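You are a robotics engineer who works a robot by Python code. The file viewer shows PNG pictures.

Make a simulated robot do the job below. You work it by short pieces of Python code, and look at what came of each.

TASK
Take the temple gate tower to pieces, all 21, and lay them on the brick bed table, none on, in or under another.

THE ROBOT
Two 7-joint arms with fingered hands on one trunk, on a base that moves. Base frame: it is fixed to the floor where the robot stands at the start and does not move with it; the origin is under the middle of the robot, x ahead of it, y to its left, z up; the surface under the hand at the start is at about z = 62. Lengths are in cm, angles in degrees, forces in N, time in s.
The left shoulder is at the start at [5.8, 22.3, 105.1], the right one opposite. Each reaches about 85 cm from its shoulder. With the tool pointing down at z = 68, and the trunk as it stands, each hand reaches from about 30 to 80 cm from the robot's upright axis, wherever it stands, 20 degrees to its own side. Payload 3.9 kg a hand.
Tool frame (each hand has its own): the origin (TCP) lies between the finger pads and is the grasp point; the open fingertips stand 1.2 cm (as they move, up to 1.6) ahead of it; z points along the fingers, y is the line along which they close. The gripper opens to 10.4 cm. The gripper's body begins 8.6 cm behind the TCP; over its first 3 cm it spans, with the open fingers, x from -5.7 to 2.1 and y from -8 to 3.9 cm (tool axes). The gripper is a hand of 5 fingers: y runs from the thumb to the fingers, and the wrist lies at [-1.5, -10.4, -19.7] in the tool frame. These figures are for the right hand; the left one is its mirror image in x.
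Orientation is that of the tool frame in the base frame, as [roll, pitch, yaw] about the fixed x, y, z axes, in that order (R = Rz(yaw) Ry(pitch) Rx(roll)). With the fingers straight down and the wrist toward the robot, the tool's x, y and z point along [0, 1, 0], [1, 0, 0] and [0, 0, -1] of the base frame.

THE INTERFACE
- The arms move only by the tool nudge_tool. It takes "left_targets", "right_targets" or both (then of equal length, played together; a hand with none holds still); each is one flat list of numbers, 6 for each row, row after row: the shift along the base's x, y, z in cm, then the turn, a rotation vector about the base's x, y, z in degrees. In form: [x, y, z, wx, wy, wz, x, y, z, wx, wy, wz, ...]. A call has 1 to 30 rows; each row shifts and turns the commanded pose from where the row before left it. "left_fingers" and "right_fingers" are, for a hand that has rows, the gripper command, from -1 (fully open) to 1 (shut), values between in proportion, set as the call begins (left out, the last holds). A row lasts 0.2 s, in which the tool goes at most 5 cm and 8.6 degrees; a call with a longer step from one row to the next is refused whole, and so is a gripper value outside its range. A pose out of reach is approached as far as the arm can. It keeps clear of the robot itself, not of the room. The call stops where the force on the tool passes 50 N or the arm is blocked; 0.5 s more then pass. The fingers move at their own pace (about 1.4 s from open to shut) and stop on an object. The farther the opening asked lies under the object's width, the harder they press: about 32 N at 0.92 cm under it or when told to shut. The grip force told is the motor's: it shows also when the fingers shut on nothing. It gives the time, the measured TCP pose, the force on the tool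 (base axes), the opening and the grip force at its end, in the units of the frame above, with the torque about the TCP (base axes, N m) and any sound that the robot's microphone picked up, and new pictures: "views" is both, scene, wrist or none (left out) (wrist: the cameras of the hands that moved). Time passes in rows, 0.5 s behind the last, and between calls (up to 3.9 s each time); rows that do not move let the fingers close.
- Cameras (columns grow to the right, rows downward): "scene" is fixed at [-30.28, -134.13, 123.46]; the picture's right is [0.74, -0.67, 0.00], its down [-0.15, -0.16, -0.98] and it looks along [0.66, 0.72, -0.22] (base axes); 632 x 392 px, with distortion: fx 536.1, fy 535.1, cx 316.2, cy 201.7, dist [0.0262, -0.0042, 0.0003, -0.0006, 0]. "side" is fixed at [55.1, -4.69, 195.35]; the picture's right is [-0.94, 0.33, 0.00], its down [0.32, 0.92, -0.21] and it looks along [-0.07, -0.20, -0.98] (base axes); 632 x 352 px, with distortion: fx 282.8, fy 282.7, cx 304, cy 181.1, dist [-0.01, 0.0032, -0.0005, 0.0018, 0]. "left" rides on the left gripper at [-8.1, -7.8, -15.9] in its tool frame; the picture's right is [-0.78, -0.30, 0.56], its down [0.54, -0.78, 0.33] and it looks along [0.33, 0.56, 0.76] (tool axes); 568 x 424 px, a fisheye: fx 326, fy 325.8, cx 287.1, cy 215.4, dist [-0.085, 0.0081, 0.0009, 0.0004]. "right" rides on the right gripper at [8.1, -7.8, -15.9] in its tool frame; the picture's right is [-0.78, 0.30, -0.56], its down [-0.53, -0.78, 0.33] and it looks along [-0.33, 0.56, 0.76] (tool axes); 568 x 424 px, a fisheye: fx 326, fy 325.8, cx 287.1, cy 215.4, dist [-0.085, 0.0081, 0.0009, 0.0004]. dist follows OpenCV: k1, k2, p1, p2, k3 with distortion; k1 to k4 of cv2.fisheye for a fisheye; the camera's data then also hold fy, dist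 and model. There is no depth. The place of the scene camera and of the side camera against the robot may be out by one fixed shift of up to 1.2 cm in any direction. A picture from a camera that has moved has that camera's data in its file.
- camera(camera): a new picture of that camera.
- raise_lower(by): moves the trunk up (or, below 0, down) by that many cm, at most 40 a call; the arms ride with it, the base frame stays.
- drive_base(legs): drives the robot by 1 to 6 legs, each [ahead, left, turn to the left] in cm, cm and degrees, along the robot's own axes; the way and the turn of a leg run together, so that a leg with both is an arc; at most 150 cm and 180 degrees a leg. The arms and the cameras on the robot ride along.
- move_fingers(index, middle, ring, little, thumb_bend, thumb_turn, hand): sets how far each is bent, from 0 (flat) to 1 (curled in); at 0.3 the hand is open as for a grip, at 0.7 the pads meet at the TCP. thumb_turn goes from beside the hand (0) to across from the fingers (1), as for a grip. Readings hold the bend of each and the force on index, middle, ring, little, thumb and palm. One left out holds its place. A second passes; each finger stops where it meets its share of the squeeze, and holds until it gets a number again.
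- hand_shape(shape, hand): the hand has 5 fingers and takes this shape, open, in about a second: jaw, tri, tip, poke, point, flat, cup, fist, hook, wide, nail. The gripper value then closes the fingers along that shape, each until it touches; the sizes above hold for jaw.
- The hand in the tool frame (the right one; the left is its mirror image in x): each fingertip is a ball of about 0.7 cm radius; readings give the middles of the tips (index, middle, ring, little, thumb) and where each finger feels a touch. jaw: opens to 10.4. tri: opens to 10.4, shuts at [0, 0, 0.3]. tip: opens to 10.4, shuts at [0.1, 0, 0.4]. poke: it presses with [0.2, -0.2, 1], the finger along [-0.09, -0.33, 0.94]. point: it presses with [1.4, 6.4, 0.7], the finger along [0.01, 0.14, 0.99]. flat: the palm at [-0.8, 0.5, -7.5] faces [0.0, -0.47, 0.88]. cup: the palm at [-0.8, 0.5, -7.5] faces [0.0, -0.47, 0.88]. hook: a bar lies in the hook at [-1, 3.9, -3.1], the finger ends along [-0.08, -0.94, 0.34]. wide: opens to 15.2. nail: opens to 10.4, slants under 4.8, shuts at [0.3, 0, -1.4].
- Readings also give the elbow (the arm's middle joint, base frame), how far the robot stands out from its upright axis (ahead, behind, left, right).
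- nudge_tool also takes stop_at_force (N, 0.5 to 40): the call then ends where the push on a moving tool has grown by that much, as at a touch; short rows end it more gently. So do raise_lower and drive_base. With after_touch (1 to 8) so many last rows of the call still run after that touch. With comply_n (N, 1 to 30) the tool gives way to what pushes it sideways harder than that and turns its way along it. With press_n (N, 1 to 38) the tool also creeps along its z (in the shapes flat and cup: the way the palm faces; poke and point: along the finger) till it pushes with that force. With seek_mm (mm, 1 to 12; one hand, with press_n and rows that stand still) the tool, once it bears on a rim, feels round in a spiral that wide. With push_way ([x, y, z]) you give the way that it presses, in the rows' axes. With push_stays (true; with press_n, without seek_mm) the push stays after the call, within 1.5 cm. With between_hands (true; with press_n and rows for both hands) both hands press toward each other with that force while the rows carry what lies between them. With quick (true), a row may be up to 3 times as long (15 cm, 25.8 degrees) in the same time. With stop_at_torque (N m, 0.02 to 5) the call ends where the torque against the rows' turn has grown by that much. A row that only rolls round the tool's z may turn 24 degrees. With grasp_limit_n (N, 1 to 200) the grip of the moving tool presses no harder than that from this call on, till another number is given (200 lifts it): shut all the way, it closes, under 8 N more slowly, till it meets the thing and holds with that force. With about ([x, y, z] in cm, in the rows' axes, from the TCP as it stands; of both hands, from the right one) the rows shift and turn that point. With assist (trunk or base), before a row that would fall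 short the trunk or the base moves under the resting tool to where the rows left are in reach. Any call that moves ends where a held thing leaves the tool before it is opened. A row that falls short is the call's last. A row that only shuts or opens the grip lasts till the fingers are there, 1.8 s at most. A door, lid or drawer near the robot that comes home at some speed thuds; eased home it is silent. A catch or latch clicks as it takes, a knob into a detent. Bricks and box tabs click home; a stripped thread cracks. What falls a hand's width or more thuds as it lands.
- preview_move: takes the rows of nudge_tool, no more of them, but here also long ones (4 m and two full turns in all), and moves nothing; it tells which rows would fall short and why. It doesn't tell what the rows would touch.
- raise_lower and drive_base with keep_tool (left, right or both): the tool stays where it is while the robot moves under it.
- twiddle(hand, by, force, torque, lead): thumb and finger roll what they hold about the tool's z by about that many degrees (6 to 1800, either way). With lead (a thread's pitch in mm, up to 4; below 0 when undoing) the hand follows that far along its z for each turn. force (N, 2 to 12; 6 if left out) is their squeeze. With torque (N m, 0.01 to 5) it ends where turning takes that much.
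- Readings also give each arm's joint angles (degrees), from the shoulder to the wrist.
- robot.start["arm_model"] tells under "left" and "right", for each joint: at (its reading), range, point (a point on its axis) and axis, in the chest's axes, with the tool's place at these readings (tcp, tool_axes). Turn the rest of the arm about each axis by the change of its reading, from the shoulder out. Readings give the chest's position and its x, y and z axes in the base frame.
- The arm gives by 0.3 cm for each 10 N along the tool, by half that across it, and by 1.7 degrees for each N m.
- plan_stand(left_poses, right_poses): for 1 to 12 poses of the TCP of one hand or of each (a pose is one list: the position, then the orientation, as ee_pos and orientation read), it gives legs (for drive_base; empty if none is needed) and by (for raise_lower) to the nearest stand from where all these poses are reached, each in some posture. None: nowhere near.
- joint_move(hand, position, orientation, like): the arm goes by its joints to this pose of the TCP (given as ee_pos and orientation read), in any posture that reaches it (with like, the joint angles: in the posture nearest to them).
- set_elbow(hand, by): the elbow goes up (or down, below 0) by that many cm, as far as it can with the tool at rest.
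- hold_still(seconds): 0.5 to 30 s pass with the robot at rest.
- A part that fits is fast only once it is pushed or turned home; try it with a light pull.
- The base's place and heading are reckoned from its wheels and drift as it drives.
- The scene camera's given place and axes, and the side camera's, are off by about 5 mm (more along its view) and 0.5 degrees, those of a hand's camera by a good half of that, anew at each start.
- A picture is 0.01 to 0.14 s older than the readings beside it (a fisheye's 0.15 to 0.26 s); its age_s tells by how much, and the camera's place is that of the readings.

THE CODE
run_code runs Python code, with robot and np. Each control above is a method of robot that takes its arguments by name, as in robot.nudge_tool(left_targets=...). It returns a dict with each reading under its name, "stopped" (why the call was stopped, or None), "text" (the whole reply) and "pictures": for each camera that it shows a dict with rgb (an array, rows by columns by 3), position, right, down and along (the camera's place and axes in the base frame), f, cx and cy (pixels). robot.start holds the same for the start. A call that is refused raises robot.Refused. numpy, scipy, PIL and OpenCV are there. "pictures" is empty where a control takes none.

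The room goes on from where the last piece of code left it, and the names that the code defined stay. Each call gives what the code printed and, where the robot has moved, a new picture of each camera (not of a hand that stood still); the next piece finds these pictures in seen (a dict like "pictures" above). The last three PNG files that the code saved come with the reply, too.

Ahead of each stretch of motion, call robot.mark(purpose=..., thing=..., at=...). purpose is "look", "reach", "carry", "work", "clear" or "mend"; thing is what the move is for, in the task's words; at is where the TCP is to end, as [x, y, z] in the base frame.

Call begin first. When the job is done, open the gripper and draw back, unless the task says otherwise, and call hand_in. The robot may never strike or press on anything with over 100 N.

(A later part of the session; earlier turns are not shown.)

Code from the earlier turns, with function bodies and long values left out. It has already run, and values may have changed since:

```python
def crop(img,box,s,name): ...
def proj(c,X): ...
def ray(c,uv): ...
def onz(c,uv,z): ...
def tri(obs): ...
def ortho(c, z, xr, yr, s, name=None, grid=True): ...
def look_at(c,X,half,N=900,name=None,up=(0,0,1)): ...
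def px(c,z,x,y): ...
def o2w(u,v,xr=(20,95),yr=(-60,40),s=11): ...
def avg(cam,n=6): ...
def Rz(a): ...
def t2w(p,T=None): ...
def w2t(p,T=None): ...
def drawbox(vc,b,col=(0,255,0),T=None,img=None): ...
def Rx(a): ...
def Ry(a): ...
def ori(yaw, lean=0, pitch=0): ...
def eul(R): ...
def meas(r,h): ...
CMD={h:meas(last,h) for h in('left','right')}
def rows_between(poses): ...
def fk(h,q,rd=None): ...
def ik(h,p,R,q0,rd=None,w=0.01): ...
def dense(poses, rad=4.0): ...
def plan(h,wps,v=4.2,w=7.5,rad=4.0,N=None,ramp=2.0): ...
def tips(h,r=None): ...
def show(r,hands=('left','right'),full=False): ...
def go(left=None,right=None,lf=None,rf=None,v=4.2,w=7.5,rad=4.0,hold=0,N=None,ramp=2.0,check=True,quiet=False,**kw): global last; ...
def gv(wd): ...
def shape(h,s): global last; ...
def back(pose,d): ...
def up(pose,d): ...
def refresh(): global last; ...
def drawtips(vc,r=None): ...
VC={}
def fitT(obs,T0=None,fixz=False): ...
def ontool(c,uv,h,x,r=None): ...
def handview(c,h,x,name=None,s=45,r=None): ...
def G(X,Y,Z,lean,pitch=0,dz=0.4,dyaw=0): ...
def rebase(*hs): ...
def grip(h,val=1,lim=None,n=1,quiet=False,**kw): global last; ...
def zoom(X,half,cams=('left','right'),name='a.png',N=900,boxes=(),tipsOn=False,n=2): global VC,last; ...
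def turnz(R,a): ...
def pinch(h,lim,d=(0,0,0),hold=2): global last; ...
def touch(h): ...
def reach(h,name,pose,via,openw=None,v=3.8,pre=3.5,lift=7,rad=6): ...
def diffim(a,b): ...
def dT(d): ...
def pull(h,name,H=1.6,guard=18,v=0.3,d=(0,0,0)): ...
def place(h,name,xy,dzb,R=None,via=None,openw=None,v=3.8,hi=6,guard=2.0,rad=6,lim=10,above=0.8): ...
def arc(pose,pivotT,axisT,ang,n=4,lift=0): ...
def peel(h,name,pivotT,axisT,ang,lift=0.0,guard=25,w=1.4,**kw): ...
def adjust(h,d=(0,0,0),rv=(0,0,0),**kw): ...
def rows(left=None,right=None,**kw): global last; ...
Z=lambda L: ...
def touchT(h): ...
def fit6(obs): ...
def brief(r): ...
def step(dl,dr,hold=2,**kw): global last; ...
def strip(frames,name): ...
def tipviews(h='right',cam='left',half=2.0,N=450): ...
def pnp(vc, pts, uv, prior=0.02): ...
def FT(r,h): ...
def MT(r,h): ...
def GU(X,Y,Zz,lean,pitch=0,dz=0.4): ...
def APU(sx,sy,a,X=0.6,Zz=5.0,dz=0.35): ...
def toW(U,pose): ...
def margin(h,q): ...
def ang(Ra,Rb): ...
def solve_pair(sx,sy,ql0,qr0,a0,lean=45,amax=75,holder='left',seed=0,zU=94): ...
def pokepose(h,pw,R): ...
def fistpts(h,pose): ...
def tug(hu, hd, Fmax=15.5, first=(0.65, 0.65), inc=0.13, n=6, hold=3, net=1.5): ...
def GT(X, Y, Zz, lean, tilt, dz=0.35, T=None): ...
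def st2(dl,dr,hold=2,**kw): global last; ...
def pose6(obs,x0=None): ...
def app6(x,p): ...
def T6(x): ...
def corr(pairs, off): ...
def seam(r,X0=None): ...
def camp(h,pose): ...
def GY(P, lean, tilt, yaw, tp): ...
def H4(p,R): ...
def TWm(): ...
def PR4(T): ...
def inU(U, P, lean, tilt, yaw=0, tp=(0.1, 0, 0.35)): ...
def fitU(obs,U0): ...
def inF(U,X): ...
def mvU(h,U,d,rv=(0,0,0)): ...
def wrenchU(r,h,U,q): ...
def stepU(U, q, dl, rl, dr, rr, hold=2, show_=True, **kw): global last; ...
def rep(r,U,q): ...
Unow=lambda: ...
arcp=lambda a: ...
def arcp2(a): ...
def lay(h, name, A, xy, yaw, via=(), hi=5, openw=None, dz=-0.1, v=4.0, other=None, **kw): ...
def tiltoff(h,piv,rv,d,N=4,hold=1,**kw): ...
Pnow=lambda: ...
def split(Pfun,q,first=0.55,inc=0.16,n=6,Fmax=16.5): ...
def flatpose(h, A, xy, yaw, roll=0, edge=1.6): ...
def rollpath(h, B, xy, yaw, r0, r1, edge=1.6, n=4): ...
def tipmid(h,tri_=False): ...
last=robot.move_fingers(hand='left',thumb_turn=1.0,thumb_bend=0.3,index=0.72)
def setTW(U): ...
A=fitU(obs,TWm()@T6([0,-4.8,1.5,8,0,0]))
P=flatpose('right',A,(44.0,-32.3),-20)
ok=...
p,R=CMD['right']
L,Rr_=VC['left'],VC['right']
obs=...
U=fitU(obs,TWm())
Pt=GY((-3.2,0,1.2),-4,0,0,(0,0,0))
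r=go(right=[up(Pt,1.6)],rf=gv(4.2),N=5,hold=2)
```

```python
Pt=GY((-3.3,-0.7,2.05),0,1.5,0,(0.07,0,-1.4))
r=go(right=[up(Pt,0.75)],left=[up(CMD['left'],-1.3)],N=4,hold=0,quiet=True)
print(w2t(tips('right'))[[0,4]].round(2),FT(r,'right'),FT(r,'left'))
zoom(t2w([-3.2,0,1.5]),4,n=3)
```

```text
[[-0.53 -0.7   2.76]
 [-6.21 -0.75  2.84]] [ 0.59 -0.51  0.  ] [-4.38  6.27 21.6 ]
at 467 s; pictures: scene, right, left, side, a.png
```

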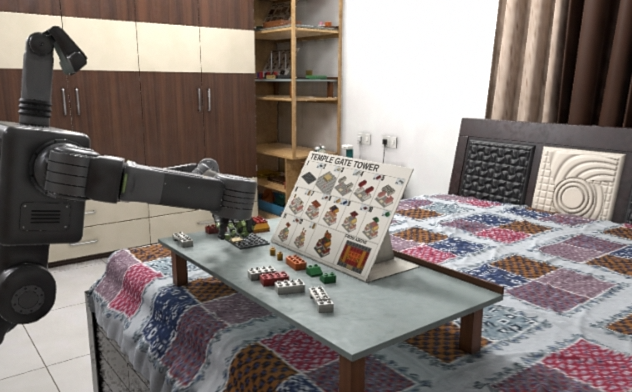

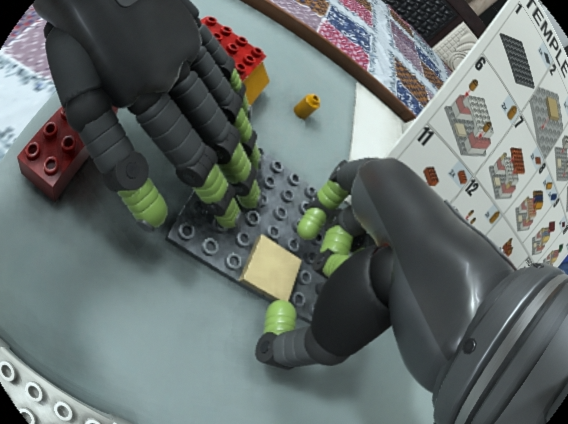

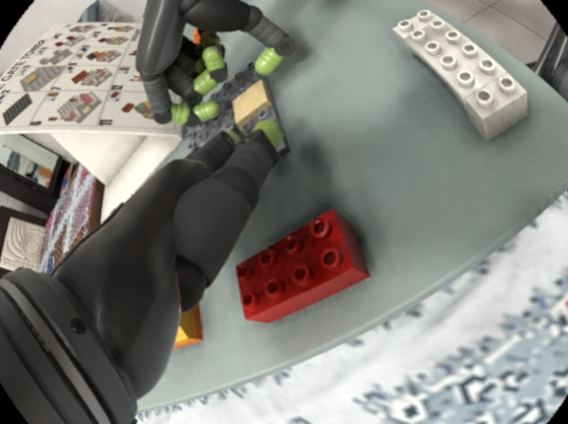

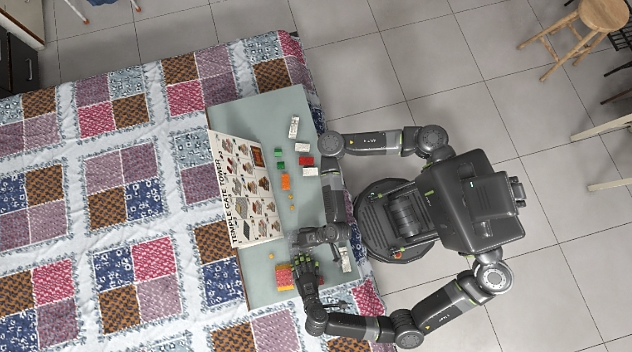

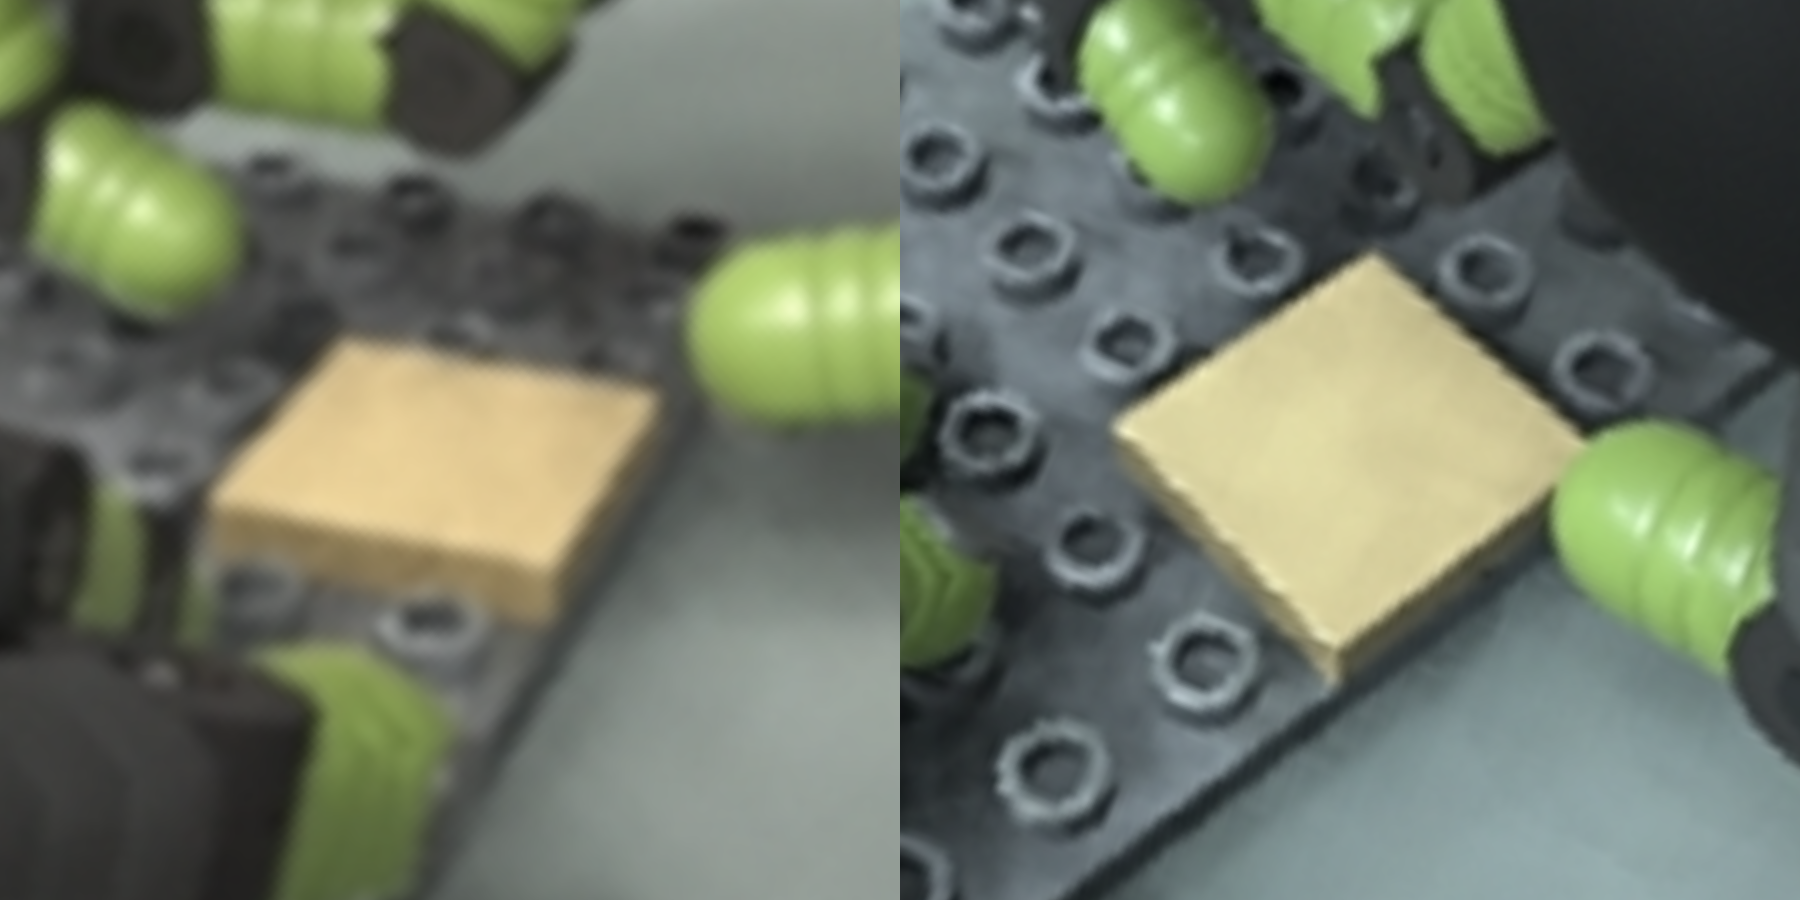

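```python
L,Rr_=VC['left'],VC['right']
def align(c,U,pts,uvs):
    d=np.mean([np.array(uv)-proj(c,(U@np.r_[p,1])[:3])[0] for p,uv in zip(pts,uvs)],0); return d
cs=[(-1.6,-1.6,1.28),(-4.8,-1.6,1.28),(-1.6,1.6,1.28),(-4.8,1.6,1.28)]
dL=align(L,TWm(),cs,[(343,338),(663,393),(213,500),(553,567)]); dR=align(Rr_,TWm(),cs,[(475,250),(686,443),(213,427),(432,651)]); print(dL,dR)
for a,b in(((172,243),(305,138)),((783,331),(742,513))):
    X,e=tri([(L,np.array(a)-dL),(Rr_,np.array(b)-dR)]); print(w2t(X).round(2),e)
print(w2t(tips('right'))[[0,4]].round(2), proj(Rr_,tips('right')[[0,4]]).round(), proj(L,tips('right')[[0,4]]).round())
```

```text
[ -6.51 -26.25] [  2.   -27.79]
[-0.38 -0.64  2.49] [array([5. , 3.6]), array([-3.8, -4.9])]
[-6.04 -0.63  2.63] [array([-4.3, -2. ]), array([3.3, 3.9])]
[[-0.53 -0.7   2.76]
 [-6.21 -0.75  2.84]] [[313. 147.]
 [772. 536.]] [[200. 246.]
 [809. 331.]]
at 467 s; pictures: none, as the robot has not moved
```

```python
r=st2((0,0,0),(-0.12,0,-0.42),hold=2)
for k in range(4):
    if FT(r,'right')[2]>0.8: break
    r=st2((0,0,0),(0,0,-0.12),hold=2)
print(MT(r,'right'),touchT('right'))
zoom(t2w([-3.2,0,1.5]),4,n=3)
```

```text
t 467.9   | L F [-4.9  5.1 22.7] M [-254.  -60.  -40.] ff [4.2, 22.3, 3.6, 0.0, 0.1] | R F [-0.3  0.1  0.5] M [1. 1. 0.] ff 0.0 0.1
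      Li [-2.04  3.99  1.74] Lm [0.2  3.17 1.25] Lt [-5.4   7.84  3.7 ] Ri [-0.66 -0.66  2.29] Rt [-6.34 -0.71  2.37]
t 468.7   | L F [-4.2  4.  23.2] M [-255.  -56.  -35.] ff [4.7, 22.1, 3.2, 0.1, 0.1] | R F [ 0.1 -0.  -0.3] M [-1.  3. -1.] ff 0.1 0.1
      Li [-2.07  3.92  1.6 ] Lm [0.2  3.12 1.29] Lt [-5.41  7.79  3.74] Ri [-0.65 -0.71  2.26] Rt [-6.33 -0.76  2.34]
t 469.6   | L F [-4.5  4.3 23.2] M [-248.  -54.  -37.] ff [4.9, 22.1, 3.1, 0.1, 0.1] | R F [ 0.1  0.4 -0. ] M [-2.  1.  0.] ff 0.0 0.1
      Li [-2.11  3.9   1.76] Lm [0.2  3.15 1.26] Lt [-5.4   7.82  3.71] Ri [-0.61 -0.57  2.16] Rt [-6.29 -0.62  2.24]
t 470.6   | L F [-4.7  4.6 22.8] M [-253.  -56.  -40.] ff [3.8, 24.4, 2.7, 0.1, 0.0] | R F [ 0.  -0.   0.1] M [0. 0. 2.] ff 0.0 0.0
      Li [-2.12  3.96  1.77] Lm [0.25 3.11 1.29] Lt [-5.41  7.8   3.74] Ri [-0.5  -0.71  1.97] Rt [-6.18 -0.76  2.05]
t 471.9   | L F [-4.6  3.6 23.3] M [-251.  -50.  -42.] ff [5.0, 22.1, 2.3, 0.1, 0.0] | R F [-0.1  0.3  0.1] M [ 1. -4. -1.] ff 0.3 0.1
      Li [-2.15  3.95  1.76] Lm [0.28 3.16 1.36] Lt [-5.43  7.8   3.73] Ri [-0.63 -0.69  1.79] Rt [-6.31 -0.74  1.87]
[ 0.65 -3.95 -1.  ] [array([-0.9 , -0.62,  1.16]), None, None, None, None]
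at 472 s; pictures: scene, right, left, side, a.png
```

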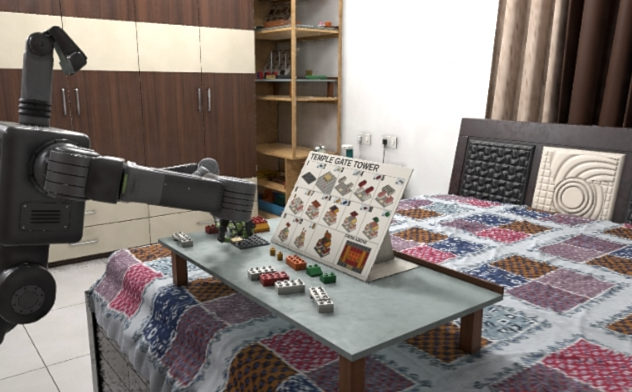

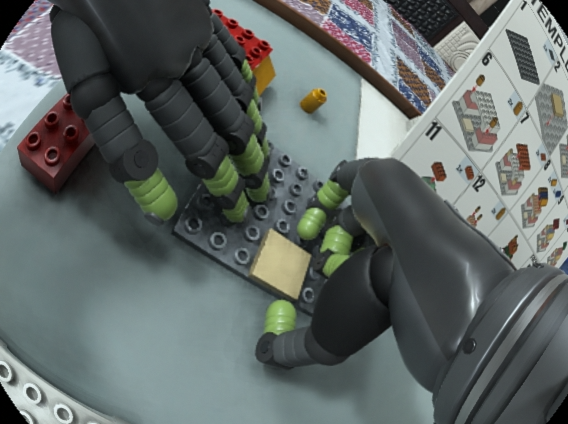

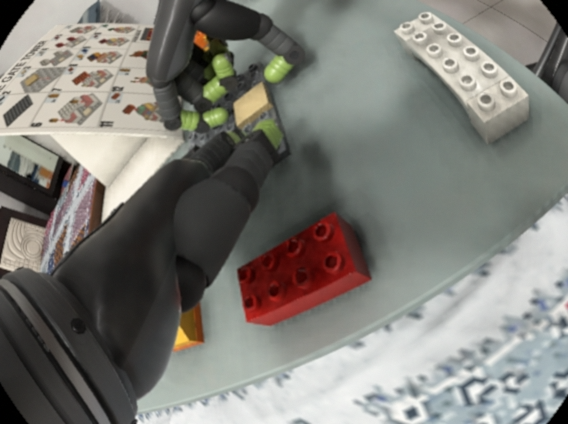

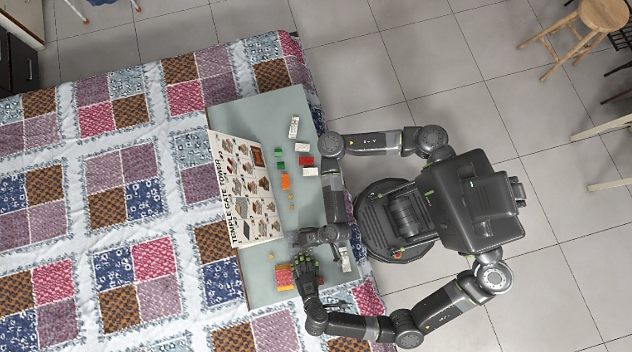

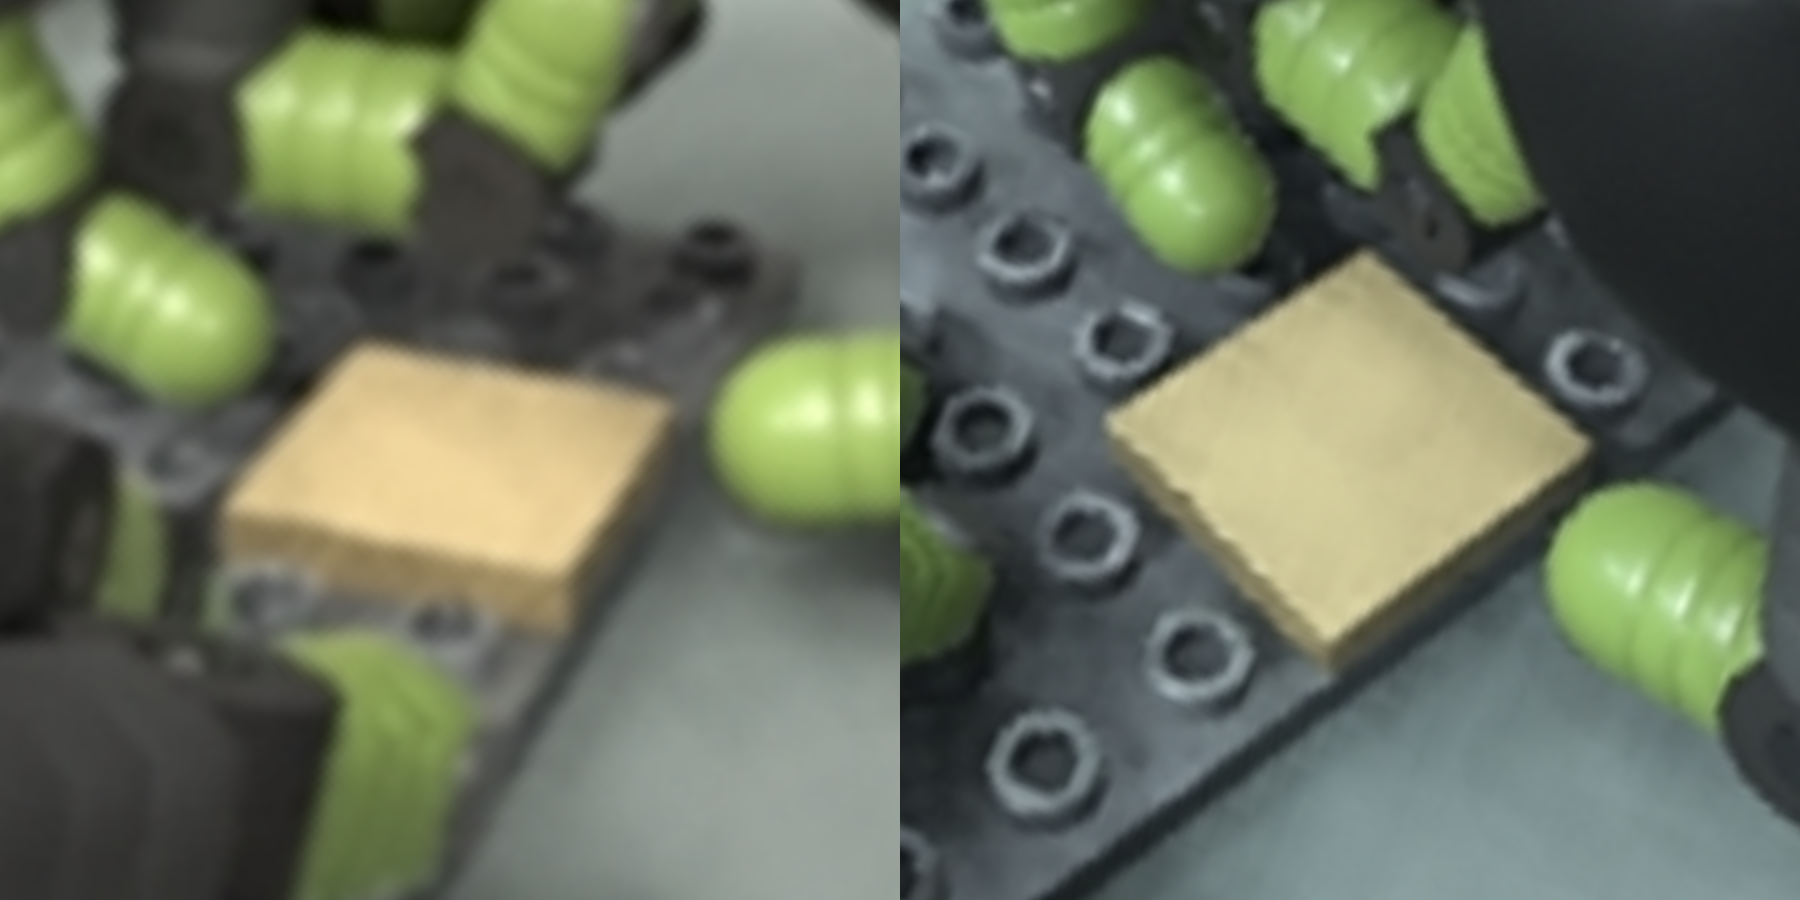

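```python
robot.mark(purpose='work',thing='tan tile',at=(CMD['right'][0]+[0,0,1]).tolist())
r=grip('right',1,lim=9,n=1,quiet=True)
r=st2((0,0,0),(0,0,0),hold=2) if r['right_gripper_force']<5 else r
print(r['right_grip_width'],r['right_gripper_force'],r['right_finger forces'],r['right_fingertips'][0],r['right_fingertips'][4],touchT('right'),FT(r,'right'),MT(r,'right'),w2t(tips('right'))[[0,4]])
zoom(t2w([-3.2,0,1.5]),4,n=3)
```

```text
2.71 9.3 [9.3, 0.1, 0.0, 0.1, 7.6, 0.0] [0.23, 2.13, -1.37] [0.14, -2.08, -1.42] [array([-1.77, -0.97,  1.28]), None, None, None, array([-4.96, -1.02,  1.23])] [1.68 0.04 0.89] [ 1.82  7.4  -2.  ] [[-1.25 -0.55  1.85]
 [-5.46 -0.66  1.8 ]]
at 474 s; pictures: scene, right, side, a.png
```

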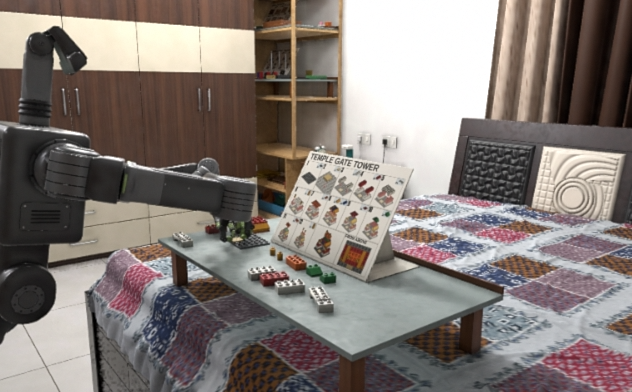

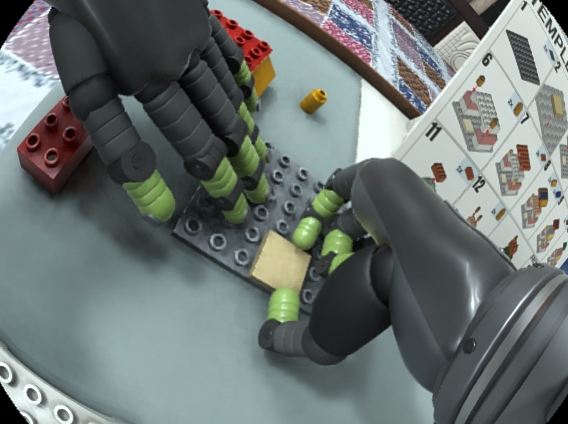

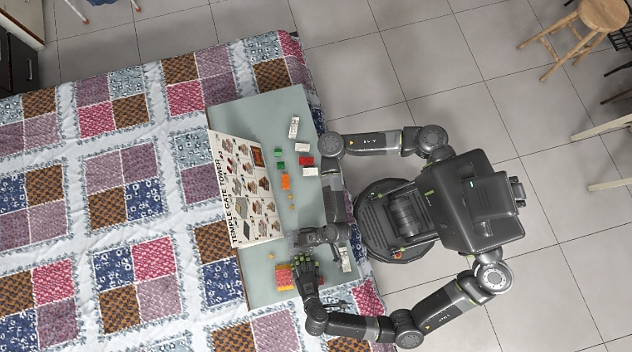

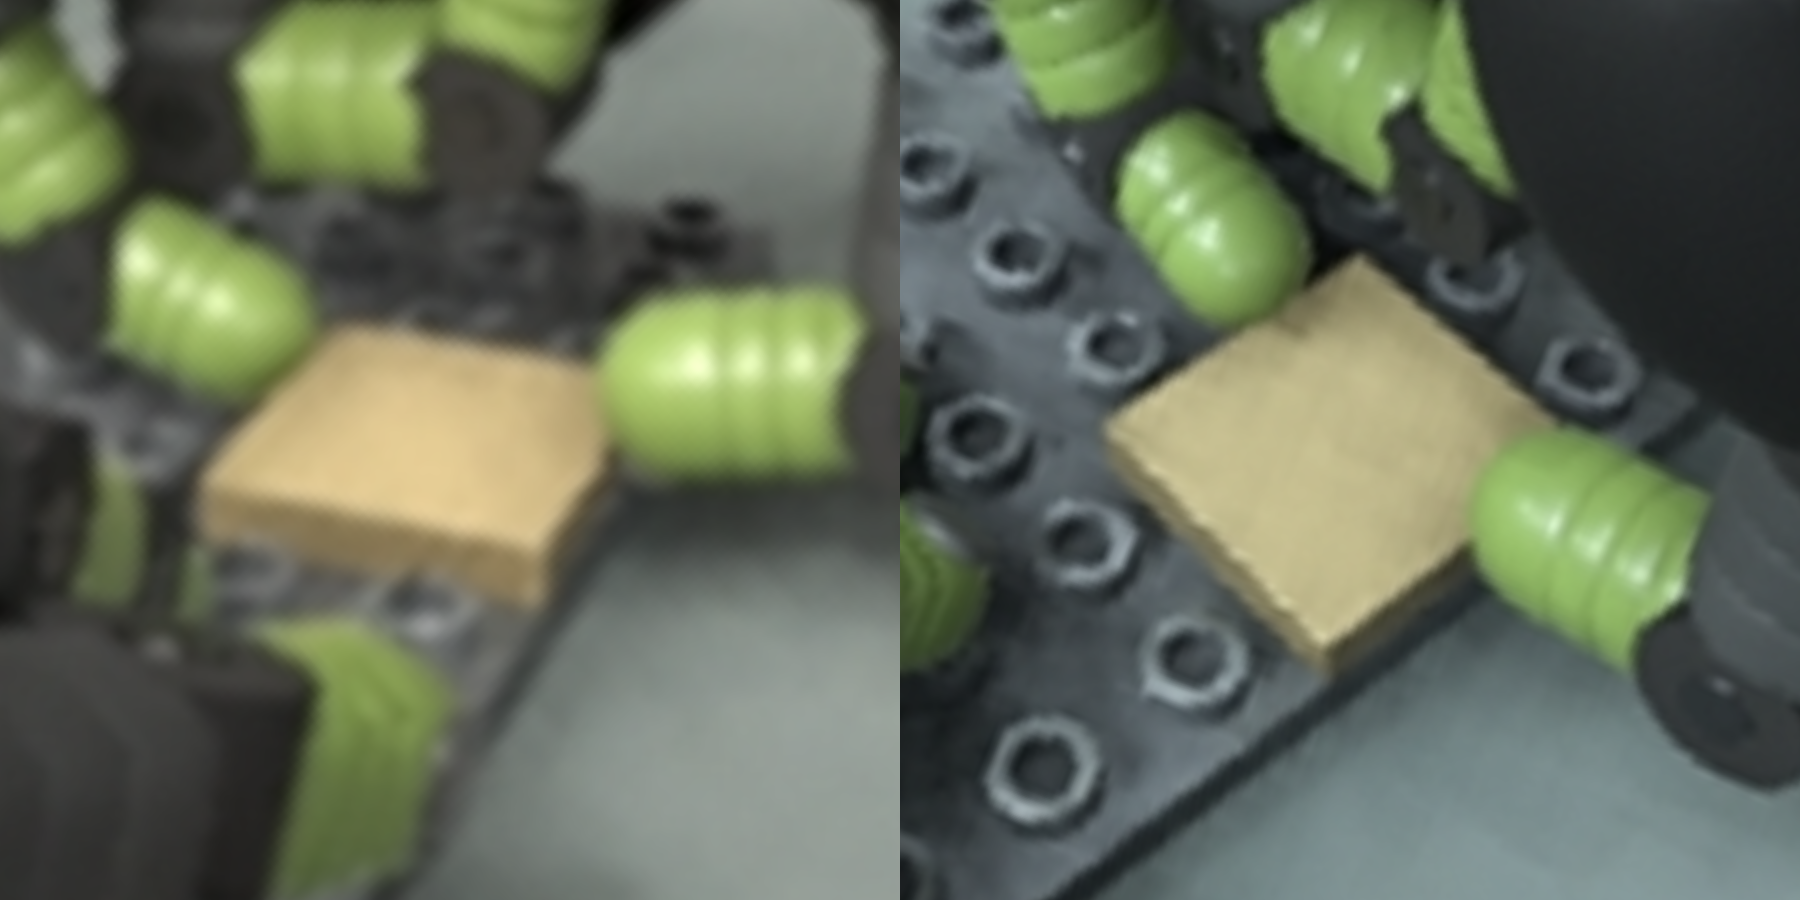

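```python
r=grip('right',1,lim=27,n=3,quiet=True)
print(r['right_grip_width'],r['right_gripper_force'],r['right_finger forces'],r['right_fingertips'][0],r['right_fingertips'][4],touchT('right'),FT(r,'right'),MT(r,'right'),w2t(tips('right'))[[0,4]])
zoom(t2w([-3.2,0,1.5]),4,n=3)
```

```text
2.49 26.6 [25.7, 0.0, 0.0, 0.1, 23.1, 0.0] [0.36, 1.96, -1.33] [0.12, -2.1, -1.44] [array([-1.7 , -0.6 ,  1.34]), None, None, None, array([-4.86, -1.05,  1.18])] [ 2.63 -0.2   2.37] [2.31 4.44 5.  ] [[-1.36 -0.4   1.92]
 [-5.42 -0.66  1.93]]
at 475 s; pictures: scene, left, side, a.png
```

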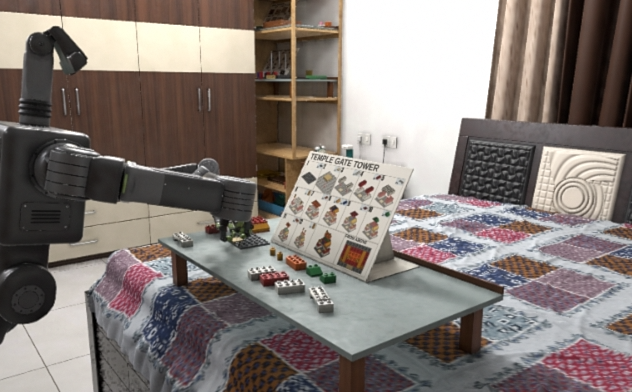

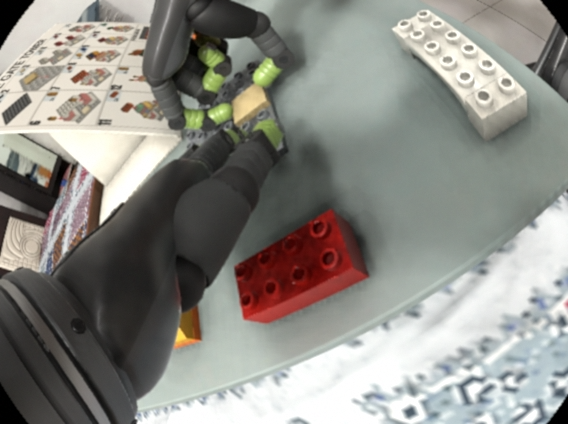

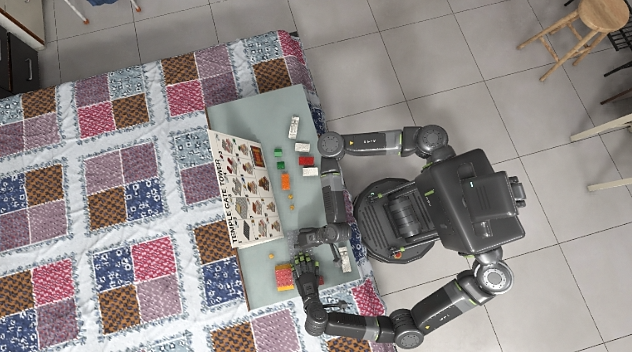

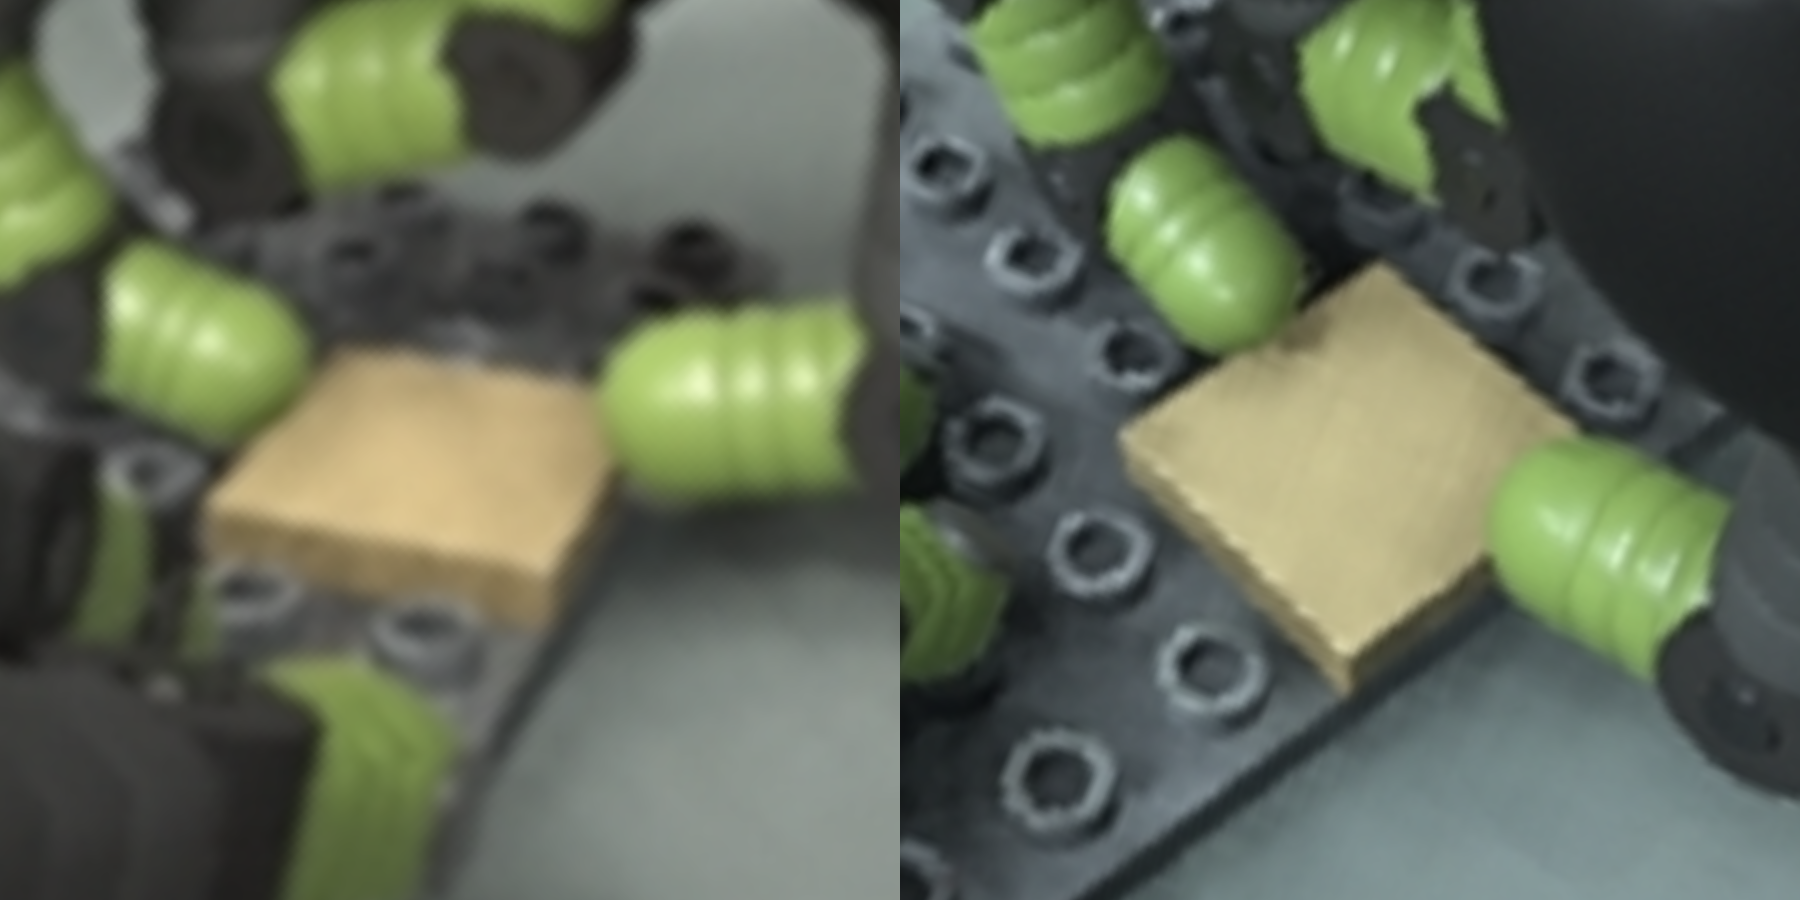

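```python
q=(-1.7,-0.6,0.9)
r=stepU(TWm(),q,(0,0,0),(0,0,0),(0.05,0,0.3),(0,3.5,0),hold=1); W=rep(r,TWm(),q); print(touchT('right'))
r=stepU(TWm(),q,(0,0,0),(0,0,0),(0,0,0.12),(0,2.5,0),hold=1); W=rep(r,TWm(),q); print(touchT('right'))
zoom(t2w([-3.2,0,1.5]),4,n=3)
```

```text
t 475.8   | L [  4.8  -4.5 -23.4] [-81.  42. -24.] [5.8, 23.1, 1.7, 0.1, 0.0] | R [-3.5 -2.3  4.4] [-2.  9. -5.] 24.8 20.5 w 2.39
     Ltips [[-2.17, 3.9, 1.83], [-5.39, 7.7, 3.73]] Rtips [[-1.41, -0.33, 1.79], [-5.54, -0.58, 2.11]]
[array([-1.89, -0.53,  1.24]), None, None, None, array([-5.04, -0.89,  1.2 ])]
t 476.4   | L [  5.   -3.  -23.3] [-76.  38. -26.] [6.7, 22.6, 1.4, 0.0, 0.1] | R [-3.4 -2.1  7. ] [ 3. 19. -8.] 24.1 20.1 w 2.31
     Ltips [[-2.12, 3.73, 1.68], [-5.39, 7.67, 3.78]] Rtips [[-1.19, -0.44, 1.8], [-5.35, -0.56, 2.11]]
[array([-1.56, -0.45,  1.23]), None, None, None, array([-4.81, -0.91,  1.38])]
at 476 s; pictures: scene, right, side, a.png
```

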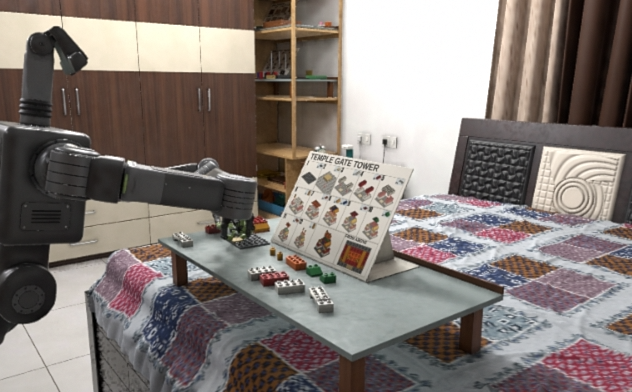

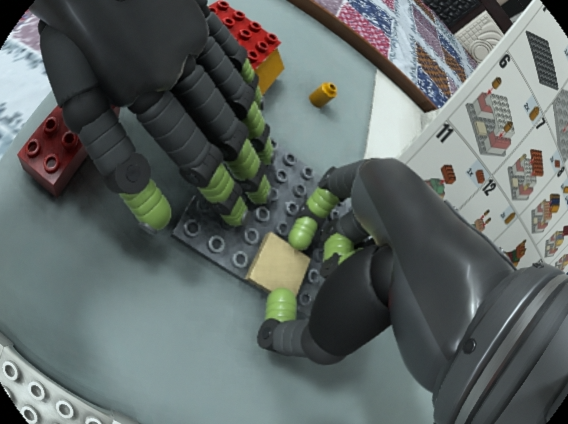

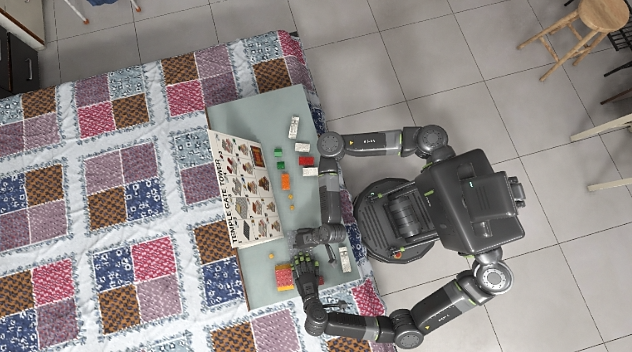

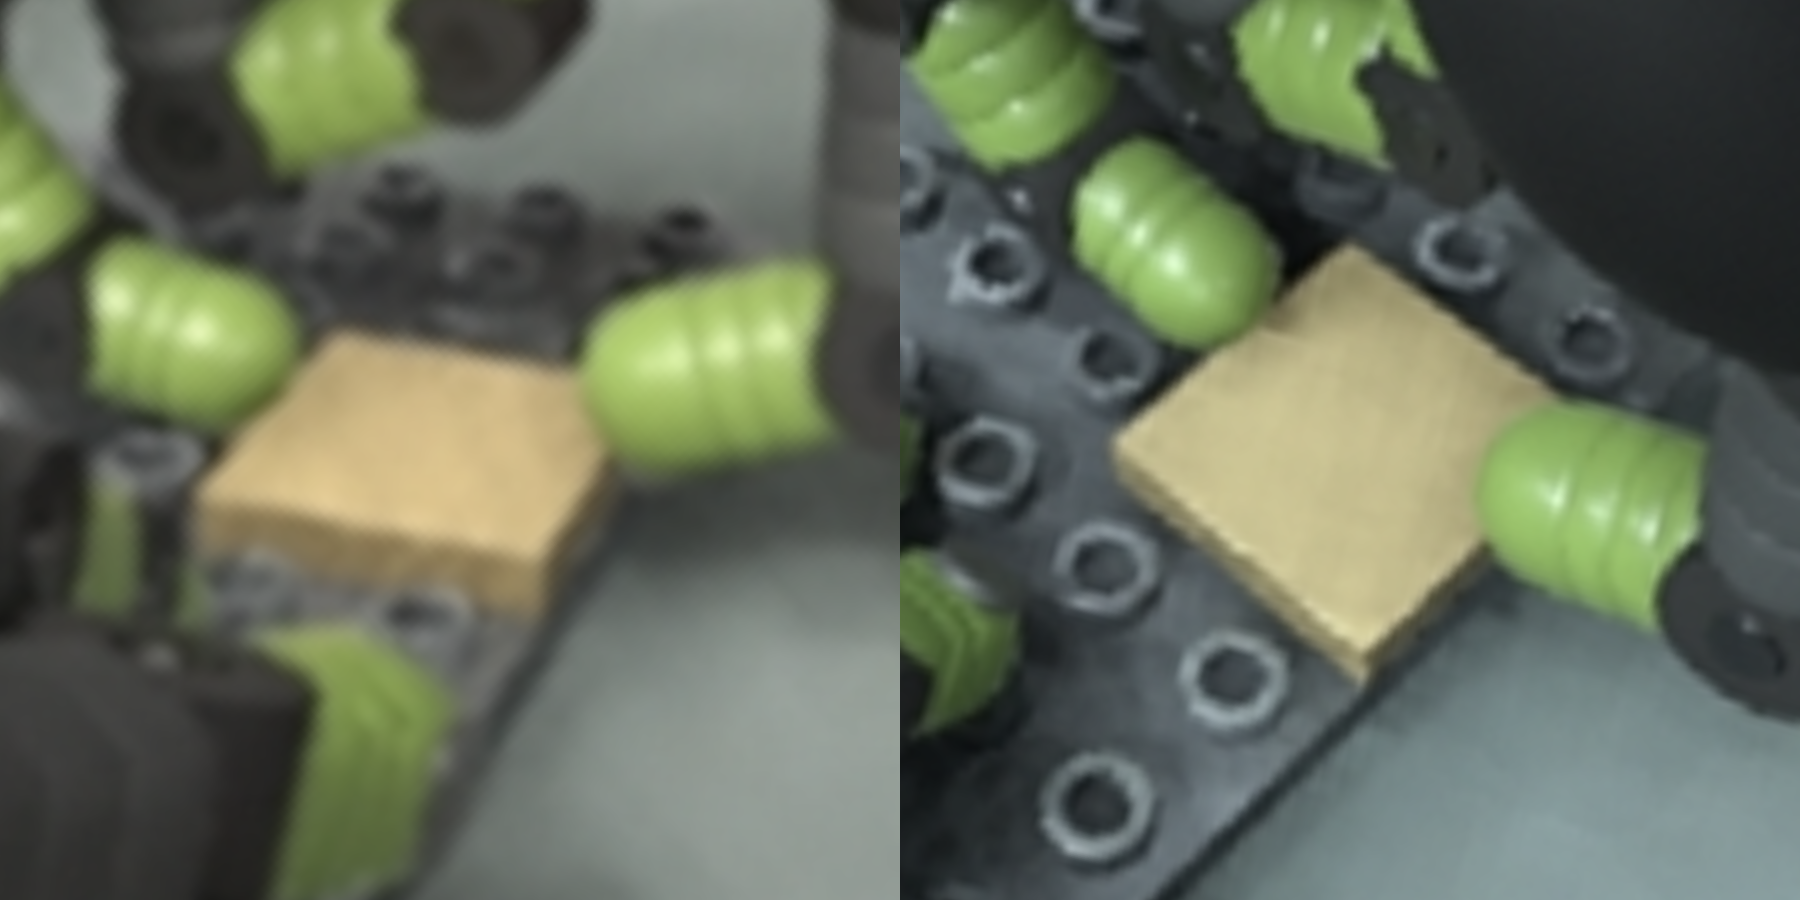

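```python
r=stepU(TWm(),q,(0,0,0),(0,0,0),(0.35,0.08,0.0),(0,0,0),hold=2,right_fingers=1.0,grasp_limit_n=200); W=rep(r,TWm(),q); print(touchT('right'))
zoom(t2w([-3.2,0,1.5]),4,n=3)
```

```text
t 477.5 pop  | L [  3.6  -2.7 -23.1] [-80.  40. -20.] [6.6, 20.9, 1.8, 0.0, 0.0] | R [2.  0.4 6.2] [ -1.   8. -18.] 25.2 27.7 w 2.1
     Ltips [[-1.94, 3.77, 1.71], [-5.36, 7.65, 3.7]] Rtips [[-1.01, -0.42, 1.83], [-5.16, -0.52, 2.23]]
[array([-1.51, -0.83,  1.37]), None, None, None, array([-4.78, -0.81,  1.48])]
at 478 s; pictures: scene, left, side, a.png
```

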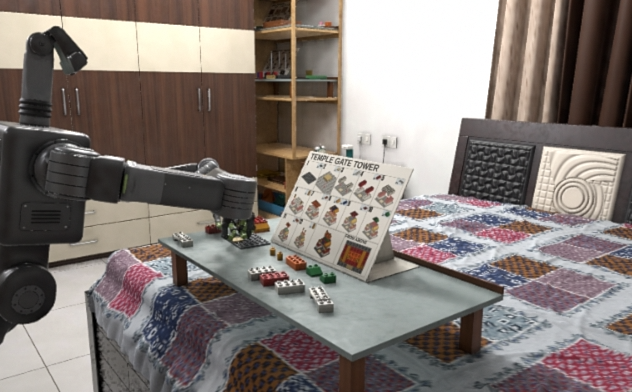

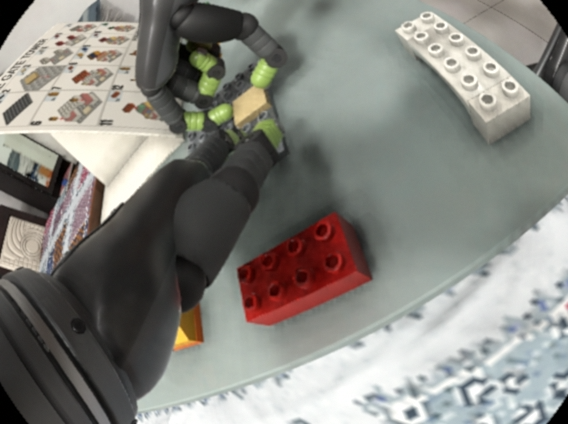

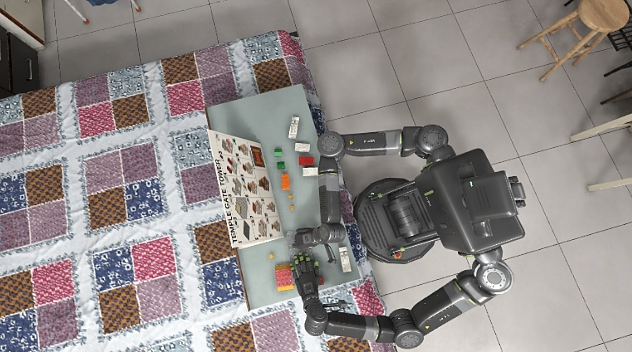

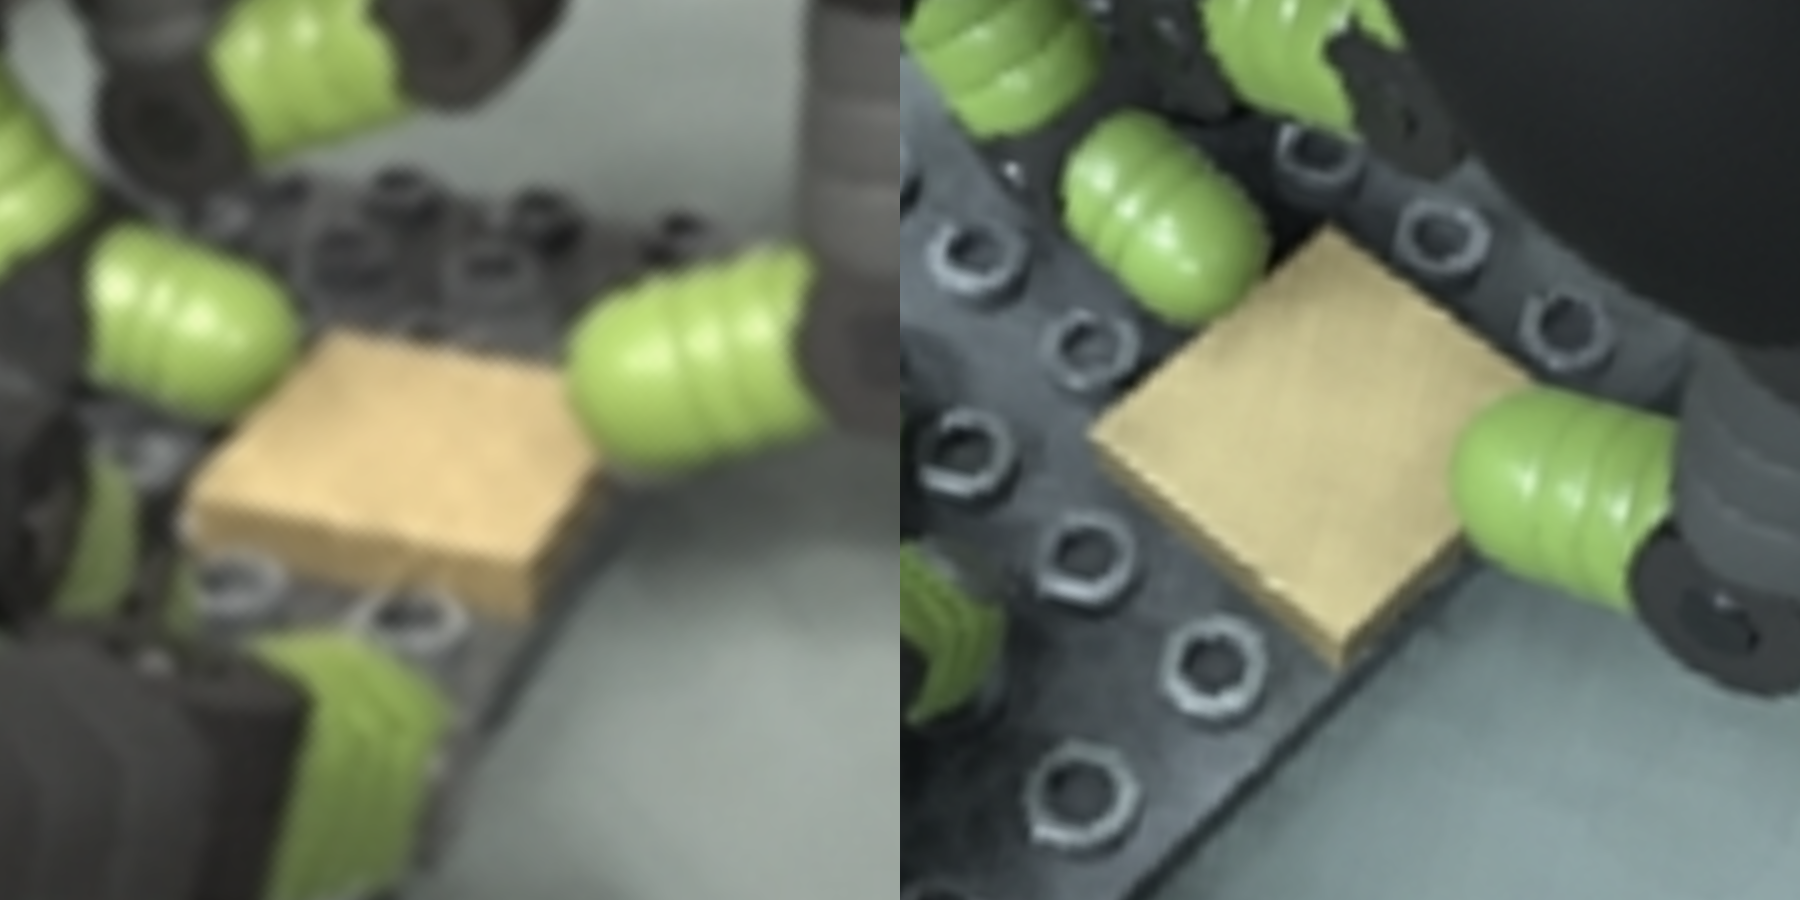

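```python
for k in range(4):
    r=stepU(TWm(),q,(0,0,0),(0,0,0),(0,-0.03,0.13),(0,1.0,0),hold=1); W=rep(r,TWm(),q); print(touchT('right'))
    if W[2][2]<2.5: break
zoom(t2w([-3.2,0,1.5]),4,n=3)
```

```text
t 478.5   | L [  2.4  -2.  -23.3] [-82.  36.  -4.] [7.6, 18.3, 2.5, 0.0, 0.0] | R [3.6 2.  7.1] [ -4.  16. -23.] 26.5 30.1 w 2.05
     Ltips [[-1.95, 3.86, 1.69], [-5.36, 7.62, 3.74]] Rtips [[-1.07, -0.6, 2.01], [-5.21, -0.62, 2.36]]
[array([-1.69, -1.09,  1.39]), None, None, None, array([-4.77, -1.  ,  1.65])]
t 479.5  stopped in row 2 (right hand): the held thing left the tool; the commanded pose is now the measured one | L [ 1.   0.1 -8.3] [-32.  20.   0.] [0.3, 9.4, 0.1, 0.0, 0.1] | R [-0.1  0.1 -0.2] [-5.  1.  1.] 0.1 0.0 w 0.03
     Ltips [[-2.15, 4.39, 1.71], [-5.31, 7.77, 4.26]] Rtips [[-2.27, -0.41, 2.72], [-3.87, -0.63, 3.05]]
[None, None, None, None, None]
at 479 s; pictures: scene, right, left, side, a.png
```

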